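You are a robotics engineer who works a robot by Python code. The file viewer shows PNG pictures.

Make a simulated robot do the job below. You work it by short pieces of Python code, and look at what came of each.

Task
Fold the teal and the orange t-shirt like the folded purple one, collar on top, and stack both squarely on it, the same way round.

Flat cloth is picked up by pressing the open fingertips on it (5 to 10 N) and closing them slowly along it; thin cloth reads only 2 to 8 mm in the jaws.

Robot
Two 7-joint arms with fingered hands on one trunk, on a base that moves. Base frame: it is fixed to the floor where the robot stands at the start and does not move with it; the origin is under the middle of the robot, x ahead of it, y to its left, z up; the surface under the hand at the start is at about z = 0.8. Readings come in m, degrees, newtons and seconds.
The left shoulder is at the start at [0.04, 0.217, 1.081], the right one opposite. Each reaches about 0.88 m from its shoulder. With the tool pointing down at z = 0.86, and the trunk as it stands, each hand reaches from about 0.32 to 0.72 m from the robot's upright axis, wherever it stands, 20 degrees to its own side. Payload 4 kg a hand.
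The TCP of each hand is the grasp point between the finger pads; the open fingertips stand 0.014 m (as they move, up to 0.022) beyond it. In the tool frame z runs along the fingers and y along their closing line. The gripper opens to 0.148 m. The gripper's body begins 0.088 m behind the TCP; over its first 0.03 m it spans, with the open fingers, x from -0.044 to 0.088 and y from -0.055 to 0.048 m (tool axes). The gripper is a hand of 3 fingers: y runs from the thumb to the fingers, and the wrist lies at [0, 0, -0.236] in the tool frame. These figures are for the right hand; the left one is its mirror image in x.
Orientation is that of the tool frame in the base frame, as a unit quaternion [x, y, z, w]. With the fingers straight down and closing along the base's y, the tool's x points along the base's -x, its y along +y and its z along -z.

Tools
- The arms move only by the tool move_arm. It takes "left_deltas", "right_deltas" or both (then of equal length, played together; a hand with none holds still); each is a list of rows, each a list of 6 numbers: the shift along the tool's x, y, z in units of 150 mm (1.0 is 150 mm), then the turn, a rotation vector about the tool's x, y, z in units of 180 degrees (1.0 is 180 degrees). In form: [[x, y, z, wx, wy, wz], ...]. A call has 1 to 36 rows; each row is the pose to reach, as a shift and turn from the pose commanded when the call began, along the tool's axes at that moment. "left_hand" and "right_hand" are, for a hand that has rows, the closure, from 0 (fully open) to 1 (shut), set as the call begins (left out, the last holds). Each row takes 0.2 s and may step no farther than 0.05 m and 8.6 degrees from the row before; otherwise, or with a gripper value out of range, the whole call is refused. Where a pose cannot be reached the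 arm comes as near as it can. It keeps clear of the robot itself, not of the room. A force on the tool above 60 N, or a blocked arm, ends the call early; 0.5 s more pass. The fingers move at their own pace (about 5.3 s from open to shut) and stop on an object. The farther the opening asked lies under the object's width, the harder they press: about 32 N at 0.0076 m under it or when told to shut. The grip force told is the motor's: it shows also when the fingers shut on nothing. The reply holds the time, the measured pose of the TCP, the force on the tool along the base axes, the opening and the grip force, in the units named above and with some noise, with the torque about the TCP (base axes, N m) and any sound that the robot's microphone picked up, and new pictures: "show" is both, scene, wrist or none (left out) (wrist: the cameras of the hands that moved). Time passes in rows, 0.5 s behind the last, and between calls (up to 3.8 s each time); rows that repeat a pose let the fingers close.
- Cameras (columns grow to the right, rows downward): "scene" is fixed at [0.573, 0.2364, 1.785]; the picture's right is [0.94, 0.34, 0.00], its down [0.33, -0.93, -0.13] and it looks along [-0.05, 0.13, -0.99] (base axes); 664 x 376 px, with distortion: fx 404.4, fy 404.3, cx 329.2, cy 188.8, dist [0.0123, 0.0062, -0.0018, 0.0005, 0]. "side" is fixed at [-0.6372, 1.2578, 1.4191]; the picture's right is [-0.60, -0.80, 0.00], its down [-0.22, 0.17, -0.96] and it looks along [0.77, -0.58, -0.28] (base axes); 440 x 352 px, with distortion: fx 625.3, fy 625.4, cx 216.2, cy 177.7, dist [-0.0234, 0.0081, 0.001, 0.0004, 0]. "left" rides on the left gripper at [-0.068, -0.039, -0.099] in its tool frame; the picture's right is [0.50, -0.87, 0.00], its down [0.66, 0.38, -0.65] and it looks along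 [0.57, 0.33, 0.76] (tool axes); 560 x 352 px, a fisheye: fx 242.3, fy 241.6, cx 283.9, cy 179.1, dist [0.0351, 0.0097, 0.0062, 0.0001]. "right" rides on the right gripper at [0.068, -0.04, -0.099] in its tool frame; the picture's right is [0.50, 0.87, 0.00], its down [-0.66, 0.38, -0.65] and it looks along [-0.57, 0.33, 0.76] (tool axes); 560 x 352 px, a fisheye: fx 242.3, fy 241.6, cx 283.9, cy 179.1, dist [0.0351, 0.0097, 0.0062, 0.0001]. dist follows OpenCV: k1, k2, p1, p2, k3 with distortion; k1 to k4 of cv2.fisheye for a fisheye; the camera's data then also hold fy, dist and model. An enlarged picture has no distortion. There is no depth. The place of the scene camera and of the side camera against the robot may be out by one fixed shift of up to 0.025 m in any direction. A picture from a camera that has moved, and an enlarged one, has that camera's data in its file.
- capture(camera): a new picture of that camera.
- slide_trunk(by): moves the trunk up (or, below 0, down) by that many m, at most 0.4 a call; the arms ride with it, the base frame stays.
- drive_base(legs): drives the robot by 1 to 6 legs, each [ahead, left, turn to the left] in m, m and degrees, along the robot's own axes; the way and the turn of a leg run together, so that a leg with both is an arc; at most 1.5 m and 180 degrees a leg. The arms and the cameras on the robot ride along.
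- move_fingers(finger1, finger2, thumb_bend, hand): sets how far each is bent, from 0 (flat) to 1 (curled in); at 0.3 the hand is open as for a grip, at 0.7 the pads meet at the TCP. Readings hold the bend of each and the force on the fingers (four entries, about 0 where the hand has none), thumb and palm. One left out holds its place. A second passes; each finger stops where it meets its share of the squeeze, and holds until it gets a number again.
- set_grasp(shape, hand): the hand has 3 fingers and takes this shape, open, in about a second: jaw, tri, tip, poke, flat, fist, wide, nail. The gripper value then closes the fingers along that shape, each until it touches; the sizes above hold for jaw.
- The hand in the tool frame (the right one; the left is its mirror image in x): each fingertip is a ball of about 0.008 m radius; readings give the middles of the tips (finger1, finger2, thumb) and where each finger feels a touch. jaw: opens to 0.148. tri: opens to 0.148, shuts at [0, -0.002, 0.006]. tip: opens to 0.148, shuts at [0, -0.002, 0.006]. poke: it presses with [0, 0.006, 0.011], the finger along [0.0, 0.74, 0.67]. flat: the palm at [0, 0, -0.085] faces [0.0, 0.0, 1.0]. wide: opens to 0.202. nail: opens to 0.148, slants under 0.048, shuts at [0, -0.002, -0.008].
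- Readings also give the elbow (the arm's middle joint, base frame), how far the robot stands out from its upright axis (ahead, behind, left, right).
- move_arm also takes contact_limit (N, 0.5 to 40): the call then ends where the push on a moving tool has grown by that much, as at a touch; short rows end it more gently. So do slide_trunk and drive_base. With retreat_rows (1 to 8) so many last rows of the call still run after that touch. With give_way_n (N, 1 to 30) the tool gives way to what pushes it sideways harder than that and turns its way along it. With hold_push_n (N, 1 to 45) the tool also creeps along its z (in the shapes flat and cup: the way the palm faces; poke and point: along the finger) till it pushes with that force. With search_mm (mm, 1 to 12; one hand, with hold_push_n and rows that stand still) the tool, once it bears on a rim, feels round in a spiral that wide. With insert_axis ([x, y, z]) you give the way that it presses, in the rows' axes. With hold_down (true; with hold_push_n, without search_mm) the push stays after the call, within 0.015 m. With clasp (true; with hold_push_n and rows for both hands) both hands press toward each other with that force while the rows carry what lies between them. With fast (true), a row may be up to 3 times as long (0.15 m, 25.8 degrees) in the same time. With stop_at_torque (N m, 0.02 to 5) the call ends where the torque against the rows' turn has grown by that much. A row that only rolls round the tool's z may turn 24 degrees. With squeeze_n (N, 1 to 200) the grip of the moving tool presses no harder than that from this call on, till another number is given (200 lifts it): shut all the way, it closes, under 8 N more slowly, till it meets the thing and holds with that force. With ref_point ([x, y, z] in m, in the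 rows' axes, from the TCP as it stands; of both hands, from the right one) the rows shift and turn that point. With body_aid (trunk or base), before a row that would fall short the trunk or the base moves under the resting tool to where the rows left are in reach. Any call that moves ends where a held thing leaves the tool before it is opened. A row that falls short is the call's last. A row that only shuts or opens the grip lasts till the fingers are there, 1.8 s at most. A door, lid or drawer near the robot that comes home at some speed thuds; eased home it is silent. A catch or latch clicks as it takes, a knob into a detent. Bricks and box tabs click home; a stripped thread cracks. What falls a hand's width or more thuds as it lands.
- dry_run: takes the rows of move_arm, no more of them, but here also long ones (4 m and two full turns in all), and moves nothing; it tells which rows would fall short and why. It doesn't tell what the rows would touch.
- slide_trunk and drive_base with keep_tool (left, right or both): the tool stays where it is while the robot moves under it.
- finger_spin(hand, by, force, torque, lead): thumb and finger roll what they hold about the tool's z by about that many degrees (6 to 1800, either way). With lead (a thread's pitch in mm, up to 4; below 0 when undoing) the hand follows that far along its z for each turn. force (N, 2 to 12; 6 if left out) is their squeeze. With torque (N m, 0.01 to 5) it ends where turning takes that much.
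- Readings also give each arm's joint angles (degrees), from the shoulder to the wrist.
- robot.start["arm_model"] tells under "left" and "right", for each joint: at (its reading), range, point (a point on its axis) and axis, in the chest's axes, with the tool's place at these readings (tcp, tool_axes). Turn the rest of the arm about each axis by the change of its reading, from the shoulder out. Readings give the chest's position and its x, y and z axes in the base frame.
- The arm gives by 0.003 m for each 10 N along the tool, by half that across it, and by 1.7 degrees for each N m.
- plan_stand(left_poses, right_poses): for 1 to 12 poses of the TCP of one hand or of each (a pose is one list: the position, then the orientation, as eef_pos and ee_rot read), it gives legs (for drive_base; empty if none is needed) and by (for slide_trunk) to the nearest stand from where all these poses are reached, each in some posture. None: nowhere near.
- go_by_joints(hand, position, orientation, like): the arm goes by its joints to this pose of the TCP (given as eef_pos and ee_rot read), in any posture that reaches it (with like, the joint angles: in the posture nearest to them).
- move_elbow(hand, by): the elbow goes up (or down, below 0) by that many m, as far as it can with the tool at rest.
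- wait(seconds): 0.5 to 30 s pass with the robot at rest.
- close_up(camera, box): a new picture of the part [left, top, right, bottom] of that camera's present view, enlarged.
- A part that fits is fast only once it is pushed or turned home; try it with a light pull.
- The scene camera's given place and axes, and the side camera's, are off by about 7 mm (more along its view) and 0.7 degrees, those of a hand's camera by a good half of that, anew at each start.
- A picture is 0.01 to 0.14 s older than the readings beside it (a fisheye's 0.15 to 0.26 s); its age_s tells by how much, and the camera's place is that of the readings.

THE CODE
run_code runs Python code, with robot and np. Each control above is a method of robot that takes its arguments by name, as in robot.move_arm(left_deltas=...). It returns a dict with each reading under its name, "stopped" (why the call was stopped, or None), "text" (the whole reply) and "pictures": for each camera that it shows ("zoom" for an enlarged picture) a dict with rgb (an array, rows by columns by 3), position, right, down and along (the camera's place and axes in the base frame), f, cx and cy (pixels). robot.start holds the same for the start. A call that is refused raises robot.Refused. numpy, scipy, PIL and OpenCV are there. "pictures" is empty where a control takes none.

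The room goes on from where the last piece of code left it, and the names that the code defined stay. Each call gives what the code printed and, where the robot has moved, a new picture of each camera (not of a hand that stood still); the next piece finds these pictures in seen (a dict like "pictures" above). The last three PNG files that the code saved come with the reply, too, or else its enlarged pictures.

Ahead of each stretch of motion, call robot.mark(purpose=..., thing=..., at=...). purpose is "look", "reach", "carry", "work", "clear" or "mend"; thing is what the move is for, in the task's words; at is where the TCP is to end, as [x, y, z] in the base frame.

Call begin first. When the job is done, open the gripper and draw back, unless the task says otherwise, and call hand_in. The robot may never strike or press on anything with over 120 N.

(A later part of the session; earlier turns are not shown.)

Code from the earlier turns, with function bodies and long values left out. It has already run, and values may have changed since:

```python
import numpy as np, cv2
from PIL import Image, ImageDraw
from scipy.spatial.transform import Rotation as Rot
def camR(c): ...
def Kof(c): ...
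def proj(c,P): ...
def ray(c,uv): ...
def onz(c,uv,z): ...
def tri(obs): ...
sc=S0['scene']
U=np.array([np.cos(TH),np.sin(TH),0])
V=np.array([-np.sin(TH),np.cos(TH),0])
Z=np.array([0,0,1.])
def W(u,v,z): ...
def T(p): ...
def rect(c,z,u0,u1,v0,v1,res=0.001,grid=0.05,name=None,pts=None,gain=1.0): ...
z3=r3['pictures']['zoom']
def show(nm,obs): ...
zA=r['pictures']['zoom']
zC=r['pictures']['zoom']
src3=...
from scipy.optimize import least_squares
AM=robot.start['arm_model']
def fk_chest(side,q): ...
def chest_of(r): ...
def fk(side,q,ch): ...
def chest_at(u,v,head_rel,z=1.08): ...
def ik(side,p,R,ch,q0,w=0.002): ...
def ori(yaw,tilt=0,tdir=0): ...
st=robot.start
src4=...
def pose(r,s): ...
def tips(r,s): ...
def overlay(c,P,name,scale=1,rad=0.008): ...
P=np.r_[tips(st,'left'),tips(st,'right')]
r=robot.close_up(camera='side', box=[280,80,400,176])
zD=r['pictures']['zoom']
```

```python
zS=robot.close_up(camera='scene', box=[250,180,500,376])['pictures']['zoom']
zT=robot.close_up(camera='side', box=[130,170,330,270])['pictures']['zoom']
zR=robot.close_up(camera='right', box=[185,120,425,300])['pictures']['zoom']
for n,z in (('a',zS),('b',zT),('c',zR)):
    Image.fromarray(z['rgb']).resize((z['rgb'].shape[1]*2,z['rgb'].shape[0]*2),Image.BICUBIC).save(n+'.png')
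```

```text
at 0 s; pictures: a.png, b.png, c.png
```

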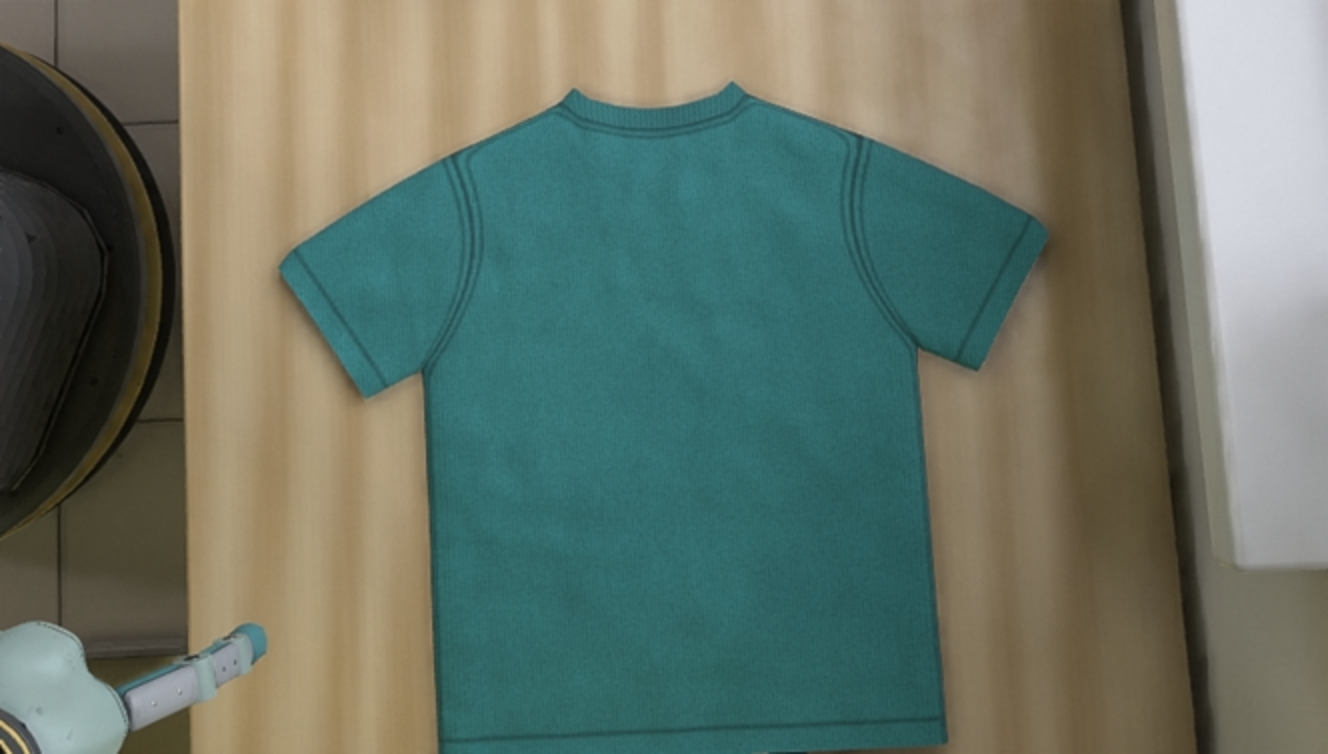

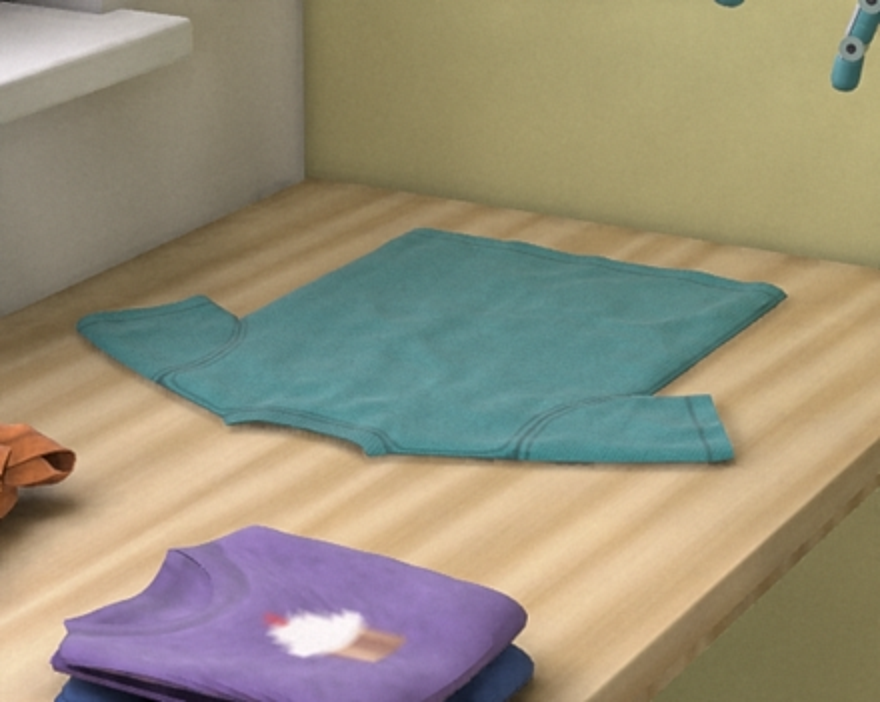

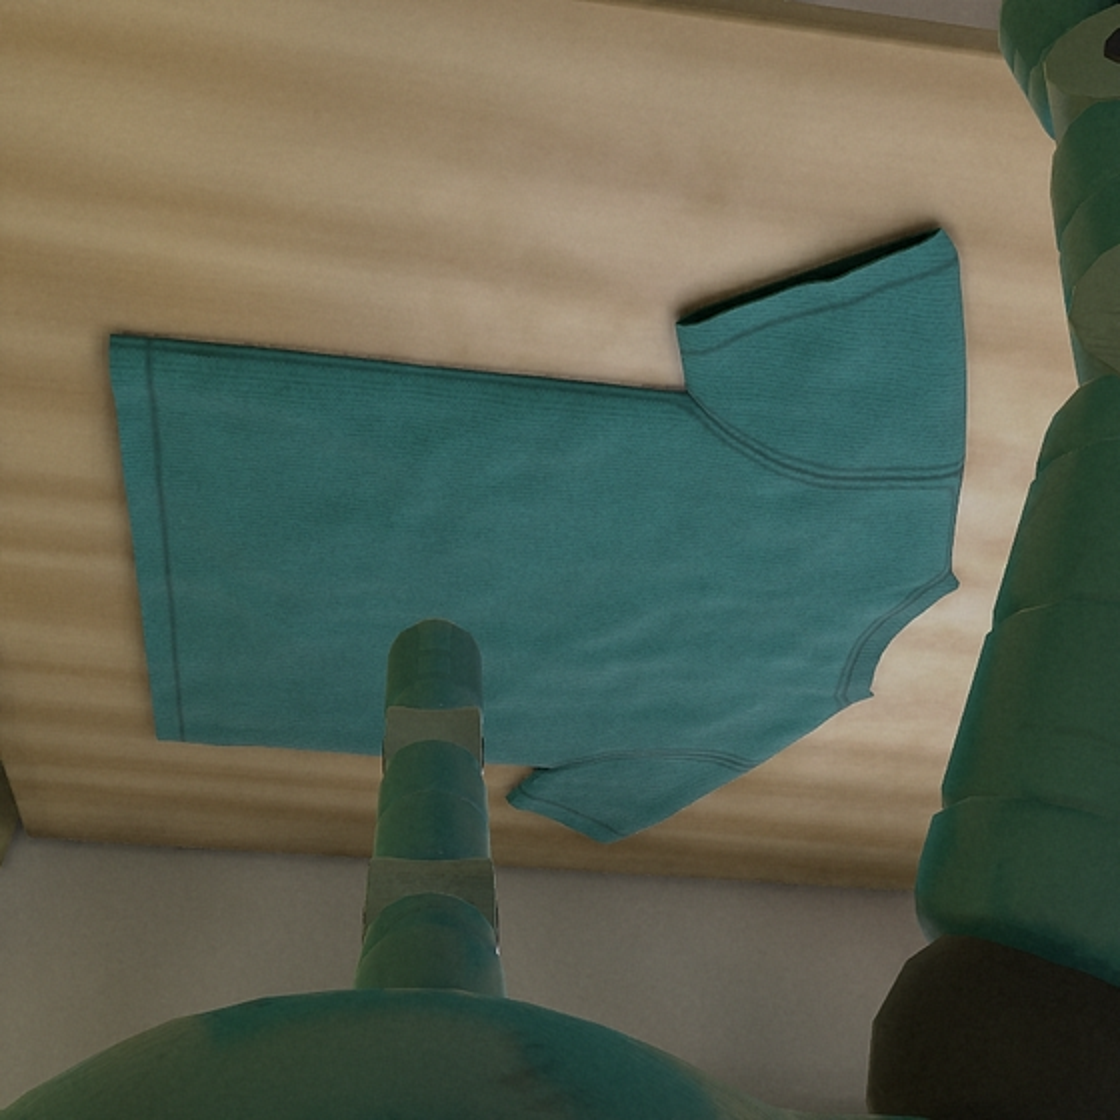

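```python
h=lambda a:(np.array(a,float)+0.5)/2-0.5
OBS=[]  # (camname, cam, uv, point key or xyz)
tl,trr=tips(st,'left'),tips(st,'right')
for uv,p in [((653,143),tl[0]),((450,305),tl[2]),((587,587),trr[0]),((795,668),trr[1])]: OBS.append(('scene',z3,h(uv),p))
for uv,p in [((119,427),tl[0]),((474,511),tl[1]),((572,413),tl[2]),((605,648),trr[0]),((310,571),trr[1]),((675,559),trr[2])]: OBS.append(('side',zD,h(uv),p))
PT={'nA':[(278,267),(735,460),(940,228)],'nB':[(366,398),(711,396),(677,324)],'nP':[(424,372),None,(689,392)],
 'nC':[(574,88),(368,455),(959,584)],'fC':[(733,81),(226,423),(873,695)],'fA':[(1048,234),(77,328),(607,843)],'fB':[(977,370),(205,296),(506,799)],
 'fH':[(946,742),(418,229),(157,739)],'nH':[None,(787,294),(109,335)],'fP':[(917,347),(243,320),(547,768)]}
for k,l in PT.items():
    for (cn,c),uv in zip((('scene',zS),('side',zT),('right',zR)),l):
        if uv is not None: OBS.append((cn,c,h(uv),k))
src5 = r'''
CAL={k:np.zeros(6) for k in ('scene','side','left','right')}
def corr(c,x):
    """x: shift and turn in the camera's own (unzoomed) frame is approximated in base frame for fixed cameras"""
    d=dict(c); Rm=Rot.from_rotvec(x[3:]).as_matrix()
    d['position']=np.array(c['position'])+x[:3]
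    for k in ('right','down','along'): d[k]=Rm@np.array(c[k])
    return d
def fix(c,name,Rtool=None):
    x=CAL[name]
    if name in ('left','right'): x=np.r_[Rtool@x[:3],Rtool@x[3:]]
    return corr(c,x)
'''
open('/workdir/geo.py','a').write(src5); exec(src5)
Rr0=pose(st,'right')[1]
def bundle(OBS,verbose=True):
    keys=sorted({o[3] for o in OBS if isinstance(o[3],str)})
    init=[]
    for k in keys:
        init.append(tri([(o[1],o[2]) for o in OBS if isinstance(o[3],str) and o[3]==k])[0])
    names=['scene','side','left','right']
    def unpack(x):
        cal={n:x[6*i:6*i+6] for i,n in enumerate(names)}
        return cal,x[24:27],{k:x[27+3*i:30+3*i] for i,k in enumerate(keys)}
    def f(x):
        cal,sh,pts=unpack(x); res=[]
        for o in OBS:
            xx=cal[o[0]].copy()
            if o[0] in ('left','right'):
                Rt=o[4] if len(o)>4 else Rr0
                xx=np.r_[Rt@xx[:3],Rt@xx[3:]]
            c=corr(o[1],xx); p=pts[o[3]] if isinstance(o[3],str) else o[3]
            e=(proj(c,p)-o[2])/c['f']*np.linalg.norm(p-c['position'])
            res+=list(e/0.0015)
        for n in ('scene','side'): res+=list((cal[n][:3]-sh)/0.005)+list(cal[n][3:]/np.radians(0.5))
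        for n in ('left','right'): res+=list(cal[n][:3]/0.003)+list(cal[n][3:]/np.radians(0.3))
        res+=list(sh/0.015)
        zs=np.array([pts[k][2] for k in keys if k in PT]); res+=list((zs-zs.mean())/0.002)
        return np.array(res)
    s=least_squares(f,np.r_[np.zeros(27),np.ravel(init)],x_scale=0.01)
    cal,sh,pts=unpack(s.x)
    if verbose:
        print('rms',np.sqrt(np.mean(s.fun**2)))
        for n in names: print(n,np.round(cal[n][:3],4),np.round(np.degrees(cal[n][3:]),2))
    return cal,pts
cal,pts=bundle(OBS); CAL.update(cal)
for k in pts: print(k,np.round(T(pts[k]),4))
rect(fix(sc,'scene'),0.803,0.3,1.15,-0.45,0.6,res=0.001,name='map.png')
```

```text
rms 0.5894817330842275
scene [-0.0051  0.012  -0.0041] [0.33 0.05 0.28]
side [-0.0039  0.01   -0.0063] [ 0.06 -0.25  0.38]
left [ 0. -0.  0.] [-0.  0.  0.]
right [-0.0028  0.0008 -0.0021] [ 0.09  0.06 -0.13]
fA [0.9717 0.0168 0.8002]
fB [ 0.9203 -0.0642  0.8032]
fC [0.7789 0.1198 0.8003]
fH [ 0.882  -0.2822  0.8014]
fP [ 0.8818 -0.0479  0.8009]
nA [0.489  0.0133 0.8005]
nB [ 0.542  -0.0683  0.8027]
nC [0.678  0.1189 0.8005]
nH [ 0.5822 -0.2853  0.8006]
nP [ 0.5772 -0.0529  0.8008]
at 0 s; pictures: map.png
```

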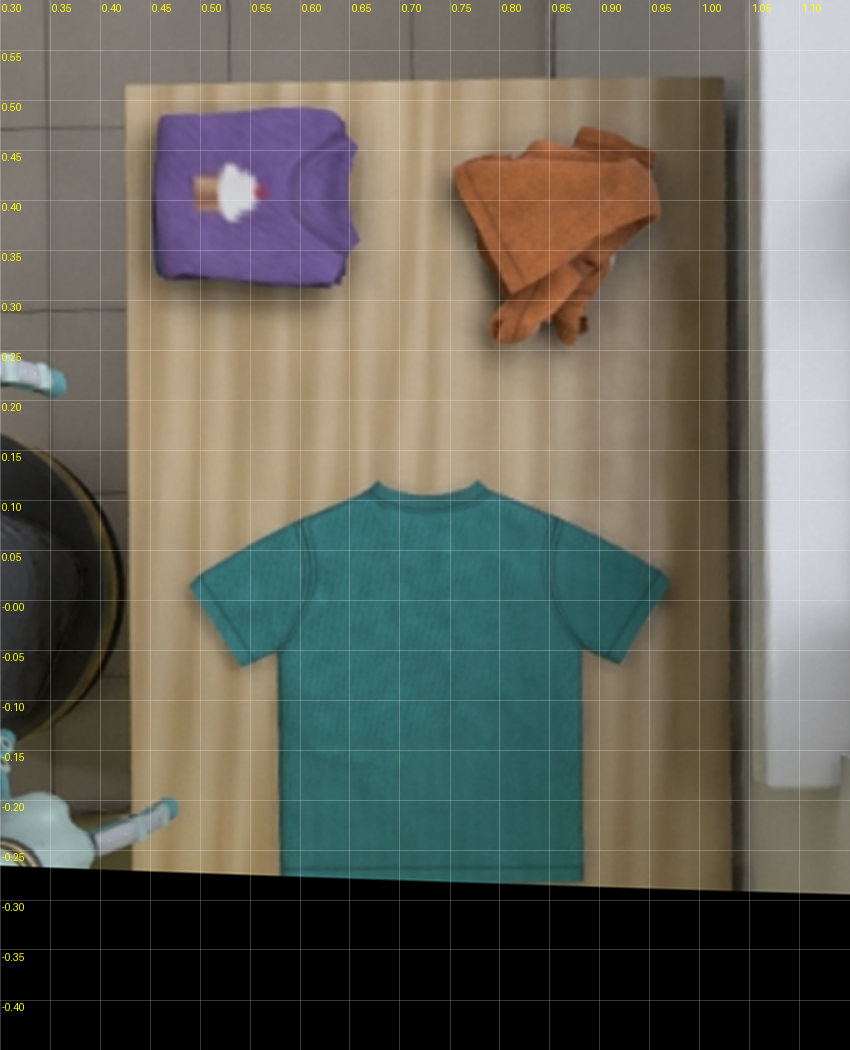

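```python
src6 = r'''
from scipy.spatial.transform import Slerp
from scipy.interpolate import CubicSpline, PchipInterpolator
LAST={'r':robot.start}
def cur(s): return pose(LAST['r'],s)
def rows_of(p0,R0,poses):
    return [list(np.r_[R0.T@(p-p0)/0.15, Rot.from_matrix(R0.T@R).as_rotvec()/np.pi].round(5)) for p,R in poses]
def dense(way,n=200):
    """smooth curve through waypoints [(p,R)], parameter = waypoint index"""
    k=np.arange(len(way)); s=np.linspace(0,len(way)-1,n)
    P=PchipInterpolator(k,np.array([w[0] for w in way]))(s)
    Rs=Slerp(k,Rot.from_matrix(np.array([w[1] for w in way])))(s)
    return P,Rs
def plan(ways,step=0.035,dang=7.5,ease=True,nmin=1):
    """ways: {side:[(p,R),...]} with equal counts, starting pose included -> {side:[(p,R)]} rows"""
    D={s:dense(w,400) for s,w in ways.items()}
    cost=np.zeros(399)
    for P,Rs in D.values():
        cost=np.maximum(cost,np.maximum(np.linalg.norm(np.diff(P,axis=0),axis=1)/step,np.degrees((Rs[1:]*Rs[:-1].inv()).magnitude())/dang))
    cum=np.r_[0,np.cumsum(cost+1e-9)]; tot=cum[-1]
    if ease and tot>2:
        n=max(nmin,int(np.ceil(tot+1))); w=np.ones(n); w[0]=w[-1]=0.5
    else:
        n=max(nmin,int(np.ceil(tot))); w=np.ones(n)
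    tt=np.cumsum(w)/w.sum()*tot; f=np.interp(tt,cum,np.arange(400)); out={}
    for s,(P,Rs) in D.items():
        pp=np.stack([np.interp(f,np.arange(400),P[:,j]) for j in range(3)],1); rr=Slerp(np.arange(400),Rs)(np.clip(f,0,399)).as_matrix()
        out[s]=list(zip(pp,rr))
    return out
def brief(r):
    if r.get('stopped'): print('STOPPED:',r['stopped'])
    for s in ('left','right'):
        p,R=pose(r,s); y=R[:,1]; 
        print(s[0],'uvz',np.round(T(p),4),'yaw %.1f'%np.degrees(np.arctan2(y@V,y@U)),'z',np.round(T(R[:,2]),2),'F',np.round(T(np.array(r[s+'_contact_force'])),1),'w',r[s+'_width'],'g',r[s+'_gripper_force'],'elb',np.round(T(np.array(r[s+'_elbow'])),3),'q',np.round(r[s+'_joint angles']).astype(int).tolist())
    x,y,hd=r['robot x, y, heading']; print('t',r['t'],'base',np.round(T(np.array([x,y,0.]))[:2],3),'head',round(hd-22,1),'chest z',r['chest position'][2])
    known=set(robot.start.keys())
    for k in r:
        if k not in known and k not in ('pictures',): print('  ',k,r[k])
def mkargs(pl,ref=None):
    a={}
    for s,ps in pl.items():
        p0,R0=ref[s] if ref and s in ref else cur(s)
        a[s+'_deltas']=rows_of(p0,R0,ps)
    return a
def run(pl,ref=None,quiet=False,**kw):
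    r=robot.move_arm(**mkargs(pl,ref),**kw); LAST['r']=r
    if not quiet or r.get('stopped'): brief(r)
    return r
def dry(pl,ref=None):
    print(robot.dry_run(**mkargs(pl,ref))['text'])
def ways(**kw): return {s:[cur(s)]+list(w) for s,w in kw.items()}
def simulate(pl,ch=None,q=None,every=4):
    ch=ch or chest_of(LAST['r']); out={}
    for s,ps in pl.items():
        qq=np.array(q[s] if q else LAST['r'][s+'_joint angles'],float); worst=0; ev=[]
        for i,(p,R) in enumerate(ps):
            qq,e,ea,pts=ik(s,p,R,ch,qq); worst=max(worst,e); ev.append(T(pts[3]))
        ev=np.array(ev)
        print(s,'rows',len(ps),'worst %.4f'%worst,'q',np.round(qq).astype(int).tolist(),'elbow end',np.round(ev[-1],3),'elbow v',np.round([ev[:,1].min(),ev[:,1].max()],3),'zmin %.3f'%ev[:,2].min())
        out[s]=qq
    return out
def leg_to(u,v,head_rel):
    x,y,hd=LAST['r']['robot x, y, heading']; d=W(u,v,0)[:2]-np.array([x,y]); a=np.radians(hd)
    d=np.array([[np.cos(a),np.sin(a)],[-np.sin(a),np.cos(a)]])@d; th=np.radians(22+head_rel-hd)
    if abs(th)>1e-4:
        M=np.array([[np.sin(th),-(1-np.cos(th))],[1-np.cos(th),np.sin(th)]])/th; d=np.linalg.solve(M,d)
    return [float(d[0]),float(d[1]),float(np.degrees(th))]
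def clo(w): return float(1-w/0.148)
def P3(p): return [float(x) for x in np.round(p,3)]
'''
open('/workdir/geo.py','a').write(src6); exec(src6)
ch=chest_at(0.10,0.0,-10)
q0={s:np.array(st[s+'_joint angles']) for s in ('left','right')}
s0={s:fk(s,q0[s],ch)[:2] for s in q0}
print({s:T(s0[s][0]) for s in s0})
O=ori(180)
pl=plan({'left':[s0['left'],(W(0.52,0.0,0.83),O)],'right':[s0['right'],(W(0.59,-0.26,0.83),O)]})
q1=simulate(pl,ch,q0)
pl=plan({'left':[(W(0.52,0.0,0.83),O),(W(0.43,0.04,0.83),O)],'right':[(W(0.59,-0.26,0.83),O),(W(0.50,-0.22,0.83),O)]})
q2=simulate(pl,ch,q1)
pl=plan({'left':[(W(0.43,0.04,0.83),O),(W(0.55,0.04,0.92),O),(W(0.66,0.04,0.83),ori(180,20,180))],'right':[(W(0.50,-0.22,0.83),O),(W(0.55,-0.22,0.87),O),(W(0.60,-0.22,0.83),ori(180,30,180))]})
q3=simulate(pl,ch,q2)
```

```text
{'left': array([0.41191653, 0.21033384, 1.12391926]), 'right': array([ 0.53741512, -0.08655075,  1.00355299])}
left rows 15 worst 0.0401 q [-65, 146, 57, 124, -101, 62, 77] elbow end [0.496 0.332 1.2  ] elbow v [0.329 0.451] zmin 1.200
right rows 15 worst 0.0000 q [115, 23, -137, 92, -81, 66, 23] elbow end [ 0.393 -0.396  1.21 ] elbow v [-0.396 -0.275] zmin 1.210
left rows 4 worst 0.0364 q [-65, 146, 58, 139, -108, 66, 92] elbow end [0.496 0.332 1.2  ] elbow v [0.332 0.332] zmin 1.200
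right rows 4 worst 0.0000 q [121, 24, -138, 115, -89, 58, 47] elbow end [ 0.376 -0.401  1.238] elbow v [-0.402 -0.398] zmin 1.215
left rows 10 worst 0.0598 q [-65, 146, 49, 94, -72, 68, 34] elbow end [0.497 0.334 1.196] elbow v [0.329 0.334] zmin 1.196
right rows 10 worst 0.0000 q [100, 1, -142, 43, -73, 118, -25] elbow end [ 0.458 -0.273  1.123] elbow v [-0.401 -0.273] zmin 1.123
at 0 s; pictures: none, as the robot has not moved
```

```python
src7 = r'''
def swivel(side,p,R,ch,seeds=None,n=24):
    """all postures that reach the pose: list of (q, elbow uvz)"""
    rng=np.random.default_rng(0); lo,hi=np.array(AM[side]['range']).T; out=[]
    for i in range(n):
        q0=np.array([rng.uniform(-60,168),rng.uniform(-20,145),rng.uniform(-145,145),rng.uniform(20,130),rng.uniform(-120,120),rng.uniform(-130,130),rng.uniform(-100,100)])
        q,e,ea,pts=ik(side,p,R,ch,q0)
        if e<0.002 and ea<1: out.append((q,T(pts[3])))
    return out
'''
open('/workdir/geo.py','a').write(src7); exec(src7)
ch=chest_at(0.08,0.15,-22)
s0={s:fk(s,q0[s],ch)[:2] for s in q0}
print({s:T(s0[s][0]) for s in s0})
pl=plan({'left':[s0['left'],(W(0.52,0.0,0.83),O)],'right':[s0['right'],(W(0.59,-0.26,0.83),O)]})
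q1=simulate(pl,ch,q0)
dry(pl,ref=s0)
for q,e in sorted(swivel('left',W(0.52,0,0.83),O,ch,n=40),key=lambda a:-a[1][2]): print(np.round(q).astype(int),np.round(e,2))
```

```text
{'left': array([0.42883127, 0.29088644, 1.12391926]), 'right': array([ 0.48986163, -0.02560313,  1.00355299])}
left rows 16 worst 0.0720 q [-65, 146, 57, 119, -97, 54, 86] elbow end [0.536 0.392 1.2  ] elbow v [0.39  0.551] zmin 1.200
right rows 16 worst 0.0000 q [106, 16, -134, 59, -77, 79, -15] elbow end [ 0.326 -0.27   1.158] elbow v [-0.27  -0.172] zmin 1.158
left hand would fall short: row 10, 11, 12, 13, 14, 15, 16 (row 10: joint 1, 2 at its end (1 is at the shoulder); short by 0.01 m and 2.0 degrees; the last pose is in reach with the trunk moved by 0.1 m; with body_aid the robot looks for a place from which the rows are in reach)
left fingertips at the last pose, as now bent (base frame): [[0.403, 0.078, 0.821], [0.457, -0.054, 0.82], [0.544, 0.058, 0.819]]
right fingertips at the last pose, as now bent (base frame): [[0.62, -0.269, 0.82], [0.566, -0.137, 0.82], [0.707, -0.157, 0.82]]
[ 125   -3 -146   99  -55   45   69] [0.47 0.18 1.27]
[ 125   -3 -146   99  -55   45   69] [0.47 0.18 1.27]
[ 112   10 -124   99  -89   69   80] [0.53 0.24 1.2 ]
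[  91   17  -94   99  123 -104  -44] [0.56 0.28 1.08]
[  88   17  -91   99 -126  108   69] [0.56 0.28 1.07]
[  78   16  -77   99  125 -127  -33] [0.55 0.27 1.02]
[  73   15  -70   99 -156  138   49] [0.54 0.27 0.99]
[  67   12  -61   99  136 -156  -15] [0.53 0.26 0.95]
[  65   11  -58   99  141 -163   -9] [0.52 0.25 0.95]
at 0 s; pictures: scene, side
```

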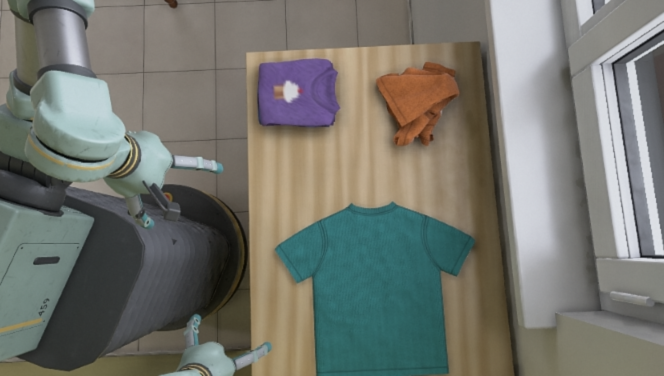

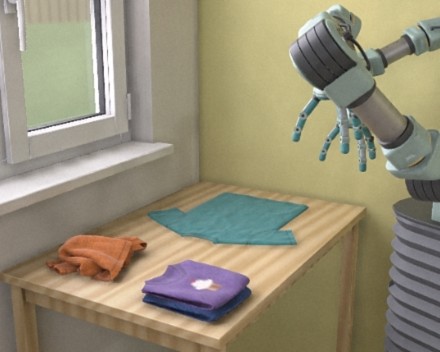

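```python
def seq(ch,q,L,R_,label):
    print('--',label)
    w={}
    if L: w['left']=[fk('left',q['left'],ch)[:2]]+L
    if R_: w['right']=[fk('right',q['right'],ch)[:2]]+R_
    out=dict(q); out.update(simulate(plan(w),ch,q)); return out
ch=chest_at(0.08,0.13,-22)
qL,e,ea,_=ik('left',W(0.52,0,0.90),O,ch,np.array([115,8,-128,99,-85,66,78.])); print(qL,e)
for f in np.linspace(0,1,9):
    p,R,pts=fk('left',q0['left']*(1-f)+qL*f,ch); print(np.round(T(p),2),np.round(T(pts[3]),2),np.round(T(pts[5]),2))
q={'left':qL,'right':q0['right']}
q=seq(ch,q,None,[(W(0.59,-0.26,0.90),O)],'hover')
q=seq(ch,q,[(W(0.52,0,0.82),O)],[(W(0.59,-0.26,0.82),O)],'down')
q=seq(ch,q,[(W(0.42,0.025,0.83),O)],[(W(0.49,-0.235,0.83),O)],'drag')
q=seq(ch,q,[(W(0.55,0.025,0.92),O),(W(0.66,0.025,0.83),ori(180,20,180))],[(W(0.55,-0.235,0.87),O),(W(0.59,-0.235,0.83),ori(180,25,180))],'fold')
q=seq(ch,q,[(W(0.68,0.025,0.90),O)],[(W(0.62,-0.235,0.90),O)],'up')
for st_ in [(0.185,0.05,-15),(0.185,0.08,-15),(0.185,0.08,-22)]:
    print('=====',st_)
    ch2=chest_at(*st_)
    print([np.round(T(fk(s,q[s],ch2)[0]),3) for s in q],np.round(T(fk('right',q['right'],ch2)[2][3]),3))
    qq=seq(ch2,q,[(W(0.835,0.025,0.82),O)],[(W(0.77,-0.235,0.82),O)],'far down')
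    qq=seq(ch2,qq,[(W(0.72,0.025,0.92),O),(W(0.60,0.025,0.83),ori(180,25,0))],[(W(0.72,-0.235,0.87),O),(W(0.675,-0.235,0.83),ori(180,20,0))],'far fold')
```

```text
[ 121.90243118   12.87771304 -125.04531825  101.88304275  -80.48738404
   71.41519146   73.5175444 ] 3.007752367463937e-08
[0.43 0.27 1.12] [0.35 0.54 1.33] [0.43 0.27 1.36]
[0.47 0.32 1.11] [0.32 0.61 1.25] [0.47 0.39 1.33]
[0.5  0.33 1.07] [0.33 0.65 1.16] [0.51 0.46 1.27]
[0.52 0.29 1.02] [0.37 0.64 1.07] [0.56 0.46 1.18]
[0.53 0.2  0.99] [0.44 0.58 1.03] [0.6  0.38 1.13]
[0.51 0.1  0.97] [0.5  0.5  1.03] [0.61 0.26 1.11]
[0.48 0.03 0.95] [0.55 0.41 1.08] [0.59 0.14 1.12]
[ 0.47 -0.01  0.91] [0.55 0.33 1.17] [0.55 0.05 1.13]
[ 0.52 -0.    0.9 ] [0.51 0.25 1.26] [0.52 0.   1.14]
-- hover
right rows 16 worst 0.0000 q [113, 15, -133, 61, -76, 86, -16] elbow end [ 0.319 -0.28   1.201] elbow v [-0.28  -0.191] zmin 1.201
-- down
left rows 4 worst 0.0000 q [114, 11, -129, 103, -87, 63, 82] elbow end [0.527 0.232 1.211] elbow v [0.232 0.248] zmin 1.211
right rows 4 worst 0.0000 q [105, 15, -133, 61, -78, 78, -11] elbow end [ 0.33  -0.286  1.155] elbow v [-0.286 -0.281] zmin 1.155
-- drag
left rows 4 worst 0.0000 q [118, 9, -126, 123, -95, 59, 107] elbow end [0.512 0.224 1.239] elbow v [0.224 0.233] zmin 1.217
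right rows 4 worst 0.0000 q [115, 26, -135, 95, -85, 67, 13] elbow end [ 0.27  -0.335  1.206] elbow v [-0.335 -0.297] zmin 1.166
-- fold
left rows 10 worst 0.0000 q [99, 9, -129, 44, -72, 104, 13] elbow end [0.543 0.21  1.121] elbow v [0.21 0.28] zmin 1.121
right rows 10 worst 0.0131 q [90, -5, -123, 11, -110, 132, -56] elbow end [ 0.389 -0.167  1.064] elbow v [-0.332 -0.167] zmin 1.064
-- up
left rows 4 worst 0.0000 q [113, 14, -128, 68, -80, 85, 38] elbow end [0.533 0.252 1.206] elbow v [0.22  0.252] zmin 1.138
right rows 4 worst 0.0148 q [96, -7, -146, 3, -75, 122, -56] elbow end [ 0.39  -0.164  1.093] elbow v [-0.164 -0.149] zmin 1.059
===== (0.185, 0.05, -15)
[array([0.793, 0.019, 0.9  ]), array([ 0.78 , -0.248,  0.901])] [ 0.528 -0.204  1.093]
-- far down
left rows 4 worst 0.0000 q [102, 11, -129, 53, -81, 82, 23] elbow end [0.635 0.202 1.137] elbow v [0.202 0.223] zmin 1.137
right rows 4 worst 0.0142 q [88, -8, -146, 3, -70, 111, -42] elbow end [ 0.528 -0.196  1.046] elbow v [-0.203 -0.196] zmin 1.046
-- far fold
left rows 11 worst 0.0000 q [117, 10, -129, 134, -134, 77, 119] elbow end [0.607 0.203 1.231] elbow v [0.203 0.272] zmin 1.151
right rows 11 worst 0.0884 q [89, -6, -146, 3, -71, 119, -49] elbow end [ 0.526 -0.212  1.049] elbow v [-0.212 -0.196] zmin 1.049
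===== (0.185, 0.08, -15)
[array([0.793, 0.049, 0.9  ]), array([ 0.78 , -0.218,  0.901])] [ 0.528 -0.174  1.093]
-- far down
left rows 4 worst 0.0000 q [100, 7, -129, 47, -80, 85, 22] elbow end [0.631 0.202 1.128] elbow v [0.202 0.248] zmin 1.128
right rows 4 worst 0.0125 q [88, -6, -146, 3, -70, 111, -44] elbow end [ 0.526 -0.184  1.047] elbow v [-0.184 -0.175] zmin 1.047
-- far fold
left rows 11 worst 0.0000 q [118, 5, -128, 129, -130, 75, 119] elbow end [0.6   0.203 1.235] elbow v [0.203 0.273] zmin 1.142
right rows 11 worst 0.0860 q [89, -2, -146, 3, -69, 118, -53] elbow end [ 0.523 -0.207  1.049] elbow v [-0.207 -0.184] zmin 1.049
===== (0.185, 0.08, -22)
[array([ 0.785, -0.025,  0.9  ]), array([ 0.739, -0.289,  0.901])] [ 0.495 -0.214  1.093]
-- far down
left rows 5 worst 0.0000 q [104, 18, -130, 60, -81, 80, 30] elbow end [0.657 0.22  1.147] elbow v [0.205 0.22 ] zmin 1.147
right rows 5 worst 0.0015 q [88, -12, -146, 3, -67, 105, -41] elbow end [ 0.499 -0.179  1.047] elbow v [-0.209 -0.179] zmin 1.047
-- far fold
left rows 11 worst 0.0000 q [118, 11, -130, 134, -133, 79, 124] elbow end [0.624 0.189 1.234] elbow v [0.189 0.276] zmin 1.160
right rows 11 worst 0.0744 q [89, -9, -146, 3, -66, 113, -50] elbow end [ 0.496 -0.201  1.051] elbow v [-0.201 -0.18 ] zmin 1.051
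at 0 s; pictures: none, as the robot has not moved
```

```python
def trace(side,ch,q,wps,step=0.04):
    pl=plan({side:[fk(side,q,ch)[:2]]+wps},step=step,dang=8.4,ease=False)[side]; ev=[];qs=[];worst=0
    for p,R in pl:
        q,e,ea,pts=ik(side,p,R,ch,q); worst=max(worst,e); ev.append(T(pts[3])); qs.append(q)
    return q,np.array(ev),np.array(qs),worst
import time; t0=time.time()
for st_ in [(0.10,0.13,-15),(0.13,0.13,-22),(0.13,0.17,-15),(0.13,0.17,-22),(0.15,0.15,-25),(0.15,0.18,-30),(0.16,0.13,-30)]:
    ch=chest_at(*st_)
    q,ev,qs,w=trace('right',ch,q0['right'],[(W(0.59,-0.25,0.88),O),(W(0.59,-0.25,0.82),O),(W(0.50,-0.225,0.83),ori(180,10,180)),(W(0.55,-0.225,0.87),ori(180,15,180)),(W(0.595,-0.225,0.83),ori(180,20,180))])
    ql=ik('left',W(0.52,0,0.90),O,ch,qL)[0]
    q2,ev2,qs2,w2=trace('left',ch,ql,[(W(0.52,0,0.82),O),(W(0.43,0.025,0.83),O),(W(0.55,0.025,0.92),O),(W(0.67,0.025,0.83),ori(180,15,180))])
    print(st_,'R elb vmin %.3f q4 %d..%d err %.3f'%(ev[:,1].min(),qs[:,3].min(),qs[:,3].max(),w),'| L q4 %d..%d q2min %d err %.3f'%(qs2[:,3].min(),qs2[:,3].max(),qs2[:,1].min(),w2))
print(time.time()-t0)
```

```text
(0.1, 0.13, -15) R elb vmin -0.325 q4 48..95 err 0.000 | L q4 43..117 q2min 0 err 0.000
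(0.13, 0.13, -22) R elb vmin -0.324 q4 49..94 err 0.000 | L q4 68..127 q2min 6 err 0.000
(0.13, 0.17, -15) R elb vmin -0.313 q4 57..97 err 0.000 | L q4 46..114 q2min -4 err 0.000
(0.13, 0.17, -22) R elb vmin -0.299 q4 43..94 err 0.000 | L q4 59..119 q2min 1 err 0.000
(0.15, 0.15, -25) R elb vmin -0.313 q4 50..94 err 0.000 | L q4 74..127 q2min 4 err 0.000
(0.15, 0.18, -30) R elb vmin -0.281 q4 31..93 err 0.000 | L q4 75..125 q2min 5 err 0.000
(0.16, 0.13, -30) R elb vmin -0.319 q4 48..93 err 0.000 | L q4 86..136 q2min 10 err 0.000
5.826878309249878
at 0 s; pictures: none, as the robot has not moved
```

```python
robot.mark(purpose='reach',thing='teal t-shirt',at=P3(W(0.589,-0.253,0.875)))
r=robot.drive_base(legs=[leg_to(0.13,0.17,-22)]); LAST['r']=r; brief(r)
pl=plan(ways(right=[(W(0.589,-0.253,0.875),O)]),step=0.035,dang=7.5)
simulate(pl); dry(pl)
```

```text
l uvz [0.4839 0.3127 1.1203] yaw 68.2 z [-0.  0. -1.] F [-0.1  0.3  0. ] w 0.1479 g 0.2 elb [0.404 0.58  1.325] q [-10, 130, 49, 124, -76, 112, -70]
r uvz [ 0.5443 -0.0036  0.9991] yaw 68.1 z [-0.  0. -1.] F [0.2 0.7 0. ] w 0.1479 g 0.1 elb [ 0.323 -0.143  1.341] q [138, 4, -130, 95, -58, 74, 128]
t 2.5 base [0.125 0.175] head -21.8 chest z 1.0798
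right rows 16 worst 0.0000 q [115, 24, -135, 76, -78, 78, -10] elbow end [ 0.329 -0.285  1.208] elbow v [-0.285 -0.15 ] zmin 1.208
every row is in reach
right fingertips at the last pose, as now bent (base frame): [[0.629, -0.095, 0.87], [0.576, 0.036, 0.87], [0.716, 0.016, 0.871]]
at 3 s; pictures: scene, right, left, side
```

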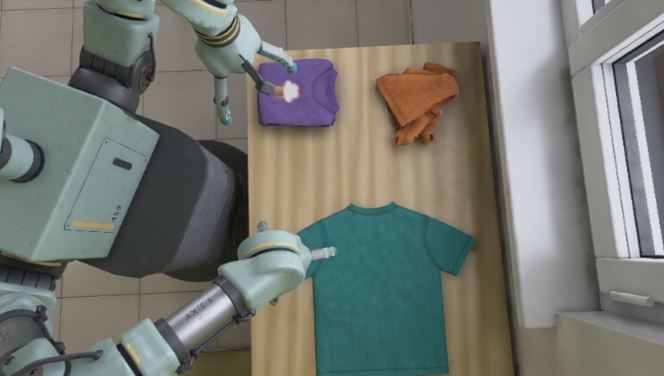

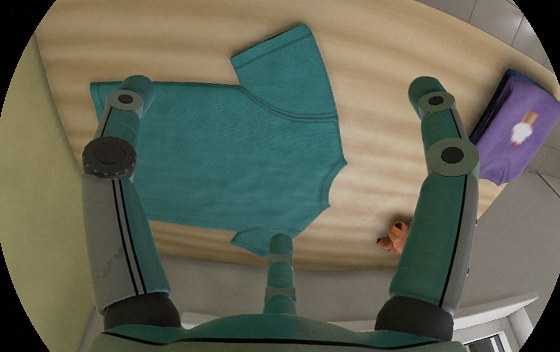

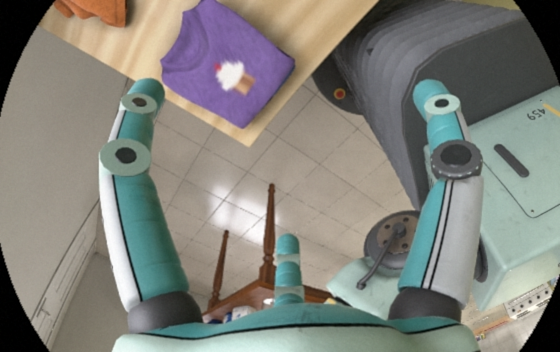

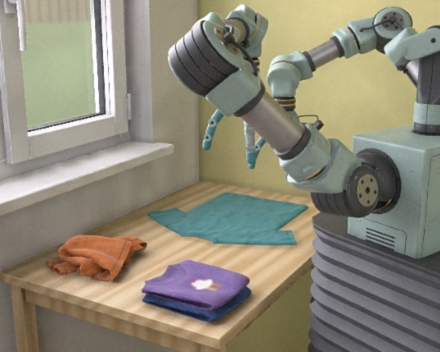

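```python
stB=LAST['r']; seenB=dict(seen)
zPL=robot.close_up(camera='left', box=[140,0,310,150])['pictures']['zoom']
zOL=robot.close_up(camera='left', box=[30,0,150,80])['pictures']['zoom']
r=run(pl,right_hand=clo(0.04)); print(r['right_fingertips'],r['right_bend'])
```

```text
l uvz [0.4842 0.3131 1.12  ] yaw 68.3 z [-0. -0. -1.] F [-0.3  0.   0. ] w 0.1479 g 0.0 elb [0.403 0.581 1.325] q [-10, 130, 49, 124, -76, 112, -70]
r uvz [ 0.5886 -0.2528  0.8769] yaw 179.8 z [-0. -0. -1.] F [0.3 0.1 0.1] w 0.0402 g 0.1 elb [ 0.322 -0.298  1.197] q [113, 27, -128, 77, -86, 83, -8]
t 7.0 base [0.125 0.175] head -21.8 chest z 1.0805
   right joints allow a turn about the tool's z of [180.0, -160.0]
[[0.0241, 0.0143, 0.0064], [-0.0248, 0.0142, 0.0054], [-0.0001, -0.0284, 0.0062]] [0.59, 0.59, 0.59]
at 7 s; pictures: scene, right, side, 025_zoom.png, 026_zoom.png
```

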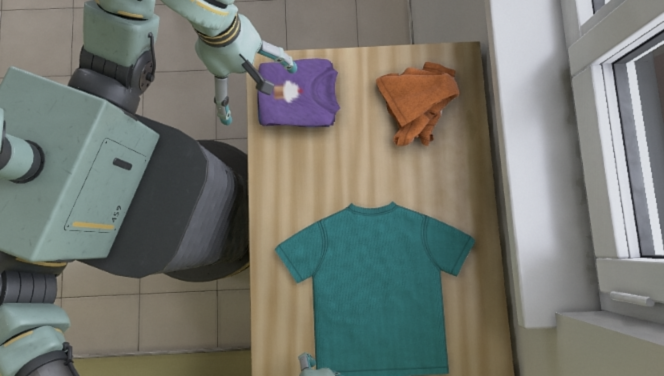

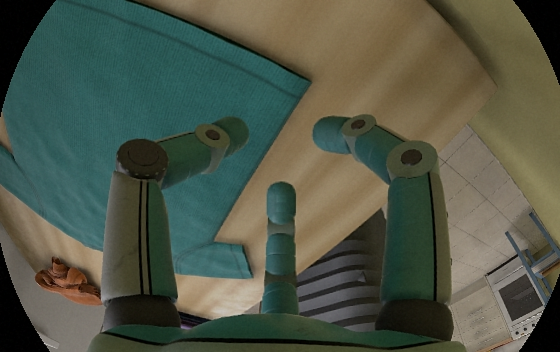

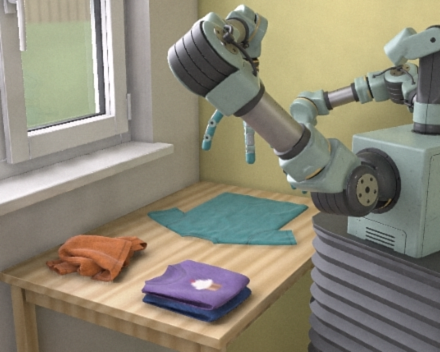

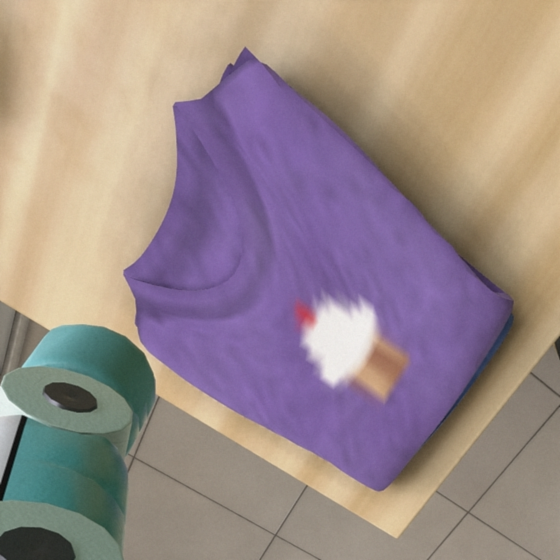

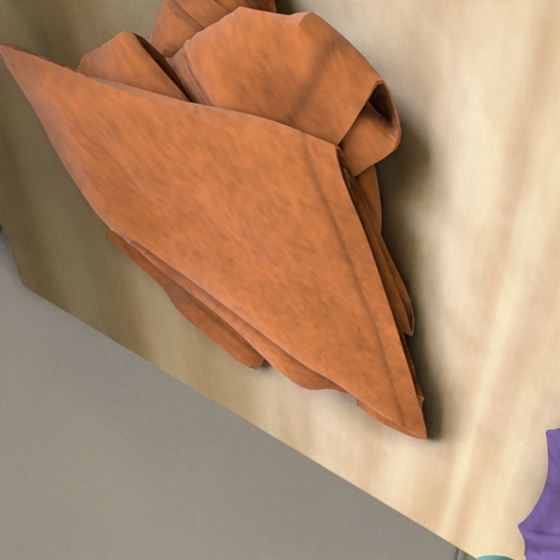

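```python
stC=LAST['r']; seenC=dict(seen)
ch=chest_of(LAST['r']); tgt=W(0.519,0.003,0.905)
qL=ik('left',tgt,O,ch,np.array([118,10,-125,99,-82,68,75.]))[0]; print(qL)
qa=np.array(LAST['r']['left_joint angles'])
for f in np.linspace(0,1,9):
    p,R,pts=fk('left',qa*(1-f)+qL*f,ch); print(np.round(T(p),2),np.round(T(pts[3]),2),np.round(T(pts[5]),2))
robot.mark(purpose='reach',thing='teal t-shirt sleeve',at=P3(tgt))
r=robot.go_by_joints(hand='left',position=P3(tgt),orientation=[float(x) for x in Rot.from_matrix(O).as_quat()],like=[float(x) for x in qL]); LAST['r']=r; brief(r)
```

```text
[ 122.78894805    6.15812038 -121.08789887  103.39321798  -79.40984839
   70.57078083   82.20468347]
[0.48 0.31 1.12] [0.4  0.58 1.33] [0.48 0.31 1.36]
[0.51 0.36 1.11] [0.37 0.66 1.25] [0.52 0.43 1.33]
[0.55 0.37 1.07] [0.38 0.69 1.15] [0.56 0.5  1.26]
[0.57 0.32 1.03] [0.43 0.67 1.06] [0.61 0.49 1.18]
[0.57 0.22 1.  ] [0.5  0.61 1.02] [0.65 0.41 1.13]
[0.54 0.12 0.99] [0.57 0.52 1.03] [0.66 0.28 1.13]
[0.5  0.04 0.97] [0.61 0.42 1.09] [0.62 0.15 1.14]
[ 0.48 -0.    0.93] [0.6  0.33 1.17] [0.56 0.05 1.14]
[0.52 0.   0.9 ] [0.54 0.25 1.27] [0.52 0.   1.14]
Traceback (most recent call last):
  File "code18", line 9, in <module>
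    r=robot.go_by_joints(hand='left',position=P3(tgt),orientation=[float(x) for x in Rot.from_matrix(O).as_quat()],like=[float(x) for x in qL]); LAST['r']=r; brief(r)
Refused: it found no way there; nothing moved
at 7 s; pictures: scene, side
```

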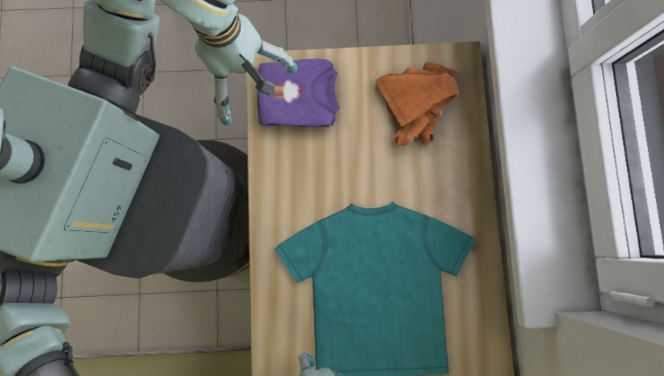

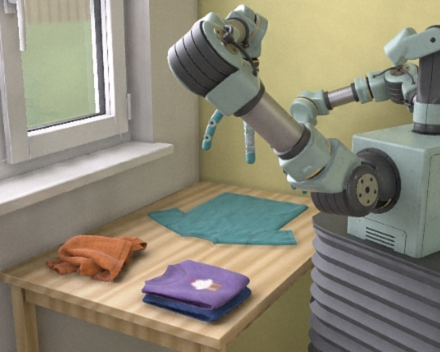

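```python
done=False
for uvz,yaw in [((0.54,0.03,0.93),180),((0.56,0.06,0.95),170),((0.58,0.10,0.97),160),((0.60,0.15,1.0),150)]:
    tgt=W(*uvz); Ot=ori(yaw)
    qL=ik('left',tgt,Ot,ch,np.array([118,15,-115,99,-82,75,65.]))[0]
    try:
        robot.mark(purpose='reach',thing='teal t-shirt sleeve',at=P3(tgt))
        r=robot.go_by_joints(hand='left',position=P3(tgt),orientation=[float(x) for x in Rot.from_matrix(Ot).as_quat()],like=[float(x) for x in qL]); LAST['r']=r; brief(r); done=True; break
    except robot.Refused as e: print(uvz,np.round(qL),e)
```

```text
(0.54, 0.03, 0.93) [ 123.   13. -118.  104.  -83.   78.   77.] it found no way there; nothing moved
(0.56, 0.06, 0.95) [ 125.   18. -118.  105.  -83.   81.   62.] it found no way there; nothing moved
(0.58, 0.1, 0.97) [ 128.   24. -120.  106.  -83.   84.   45.] it found no way there; nothing moved
(0.6, 0.15, 1.0) [ 132.   31. -122.  107.  -83.   90.   26.] it found no way there; nothing moved
at 7 s; pictures: scene, side
```

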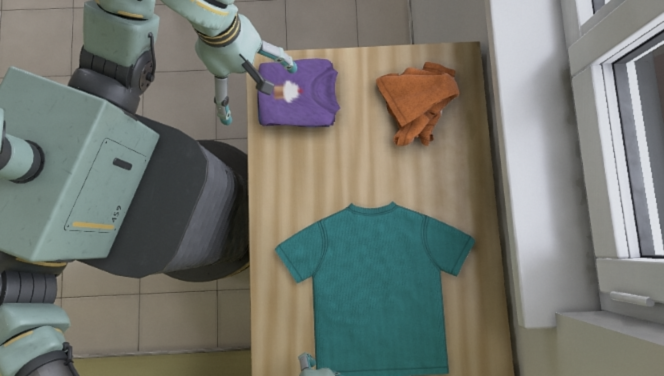

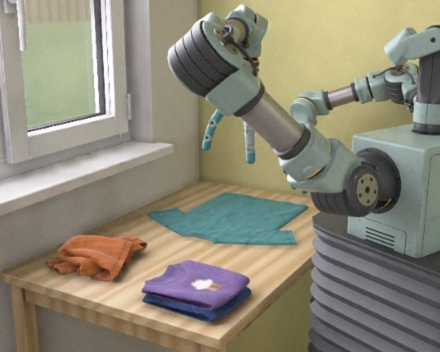

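```python
qL=ik('left',W(0.519,0.003,0.905),O,ch,np.array([118,10,-125,99,-82,68,75.]))[0]
for f in (0.875,0.75,0.625,0.5,0.4):
    qq=qa*(1-f)+qL*f
    p,R,pts=fk('left',qq,ch)
    print(f,np.round(qq),np.round(T(p),3),np.round(T(R[:,2]),2))
    try:
        robot.mark(purpose='reach',thing='teal t-shirt sleeve',at=P3(p))
        r=robot.go_by_joints(hand='left',position=P3(p),orientation=[float(x) for x in Rot.from_matrix(R).as_quat()],like=[float(x) for x in qq]); LAST['r']=r; brief(r); break
    except robot.Refused as e: print('  ',e)
```

```text
0.875 [ 106.   22. -100.  106.  -79.   76.   63.] [ 0.476 -0.001  0.932] [-0.36 -0.24 -0.9 ]
   it found no way there; nothing moved
0.75 [ 90.  37. -78. 108. -78.  81.  44.] [0.497 0.037 0.971] [-0.52 -0.48 -0.71]
l uvz [0.4973 0.0376 0.9713] yaw 150.6 z [-0.51 -0.48 -0.71] F [ 0.3 -0.9 -0.4] w 0.1479 g 0.1 elb [0.606 0.426 1.085] q [90, 37, -78, 110, -79, 81, 46]
r uvz [ 0.5883 -0.2534  0.8769] yaw 179.8 z [-0. -0. -1.] F [0.  0.3 0.1] w 0.0402 g 0.0 elb [ 0.32  -0.299  1.197] q [113, 28, -128, 77, -87, 83, -8]
t 12.4 base [0.125 0.175] head -21.8 chest z 1.0796
at 12 s; pictures: scene, left, side
```

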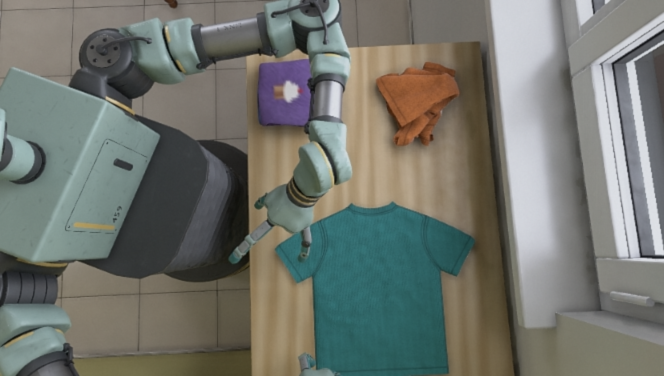

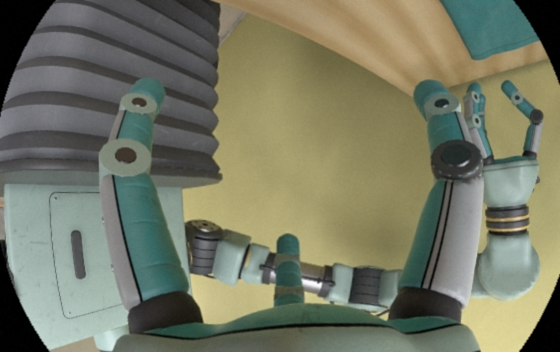

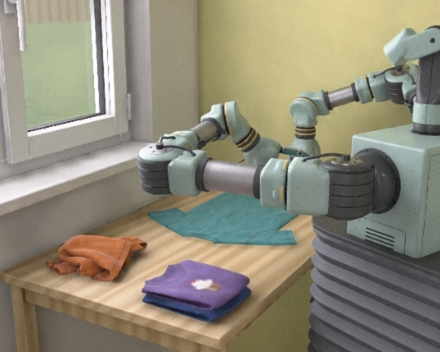

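```python
cR=fix(seenC['right'],'right',pose(stC,'right')[1])
print('hem corner',T(onz(cR,(310.5,81),0.802)),'table corner',T(onz(cR,(497,84),0.798)),'nB',T(onz(cR,(244,244),0.804)),'nA',T(onz(cR,(253,277),0.802)))
pl=plan(ways(left=[(W(0.52,0.003,0.875),O)]),step=0.03,dang=6)
simulate(pl); dry(pl)
robot.mark(purpose='reach',thing='teal t-shirt sleeve',at=P3(W(0.52,0.003,0.875)))
r=run(pl,left_hand=clo(0.04))
```

```text
hem corner [ 0.58142362 -0.28050067  0.802     ] table corner [ 0.4360229  -0.38329836  0.798     ] nB [ 0.54088154 -0.06854571  0.804     ] nA [0.48998658 0.01650548 0.802     ]
left rows 10 worst 0.0000 q [104, 12, -102, 104, -107, 94, 84] elbow end [0.593 0.268 1.161] elbow v [0.268 0.42 ] zmin 1.089
every row is in reach
left fingertips at the last pose, as now bent (base frame): [[0.416, 0.248, 0.869], [0.469, 0.116, 0.869], [0.557, 0.228, 0.869]]
l uvz [0.5194 0.0022 0.8752] yaw 179.9 z [-0.  0. -1.] F [-0.1  0.7 -0.3] w 0.0384 g 0.0 elb [0.591 0.269 1.164] q [104, 12, -102, 105, -107, 94, 84]
r uvz [ 0.5883 -0.2535  0.8762] yaw 179.8 z [-0. -0. -1.] F [-0.3  0.4  0.2] w 0.0402 g 0.0 elb [ 0.32  -0.299  1.196] q [113, 28, -128, 77, -87, 83, -8]
t 15.1 base [0.125 0.175] head -21.8 chest z 1.0796
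   left joints allow a turn about the tool's z of [250.0, -120.0]
at 15 s; pictures: scene, left, side
```

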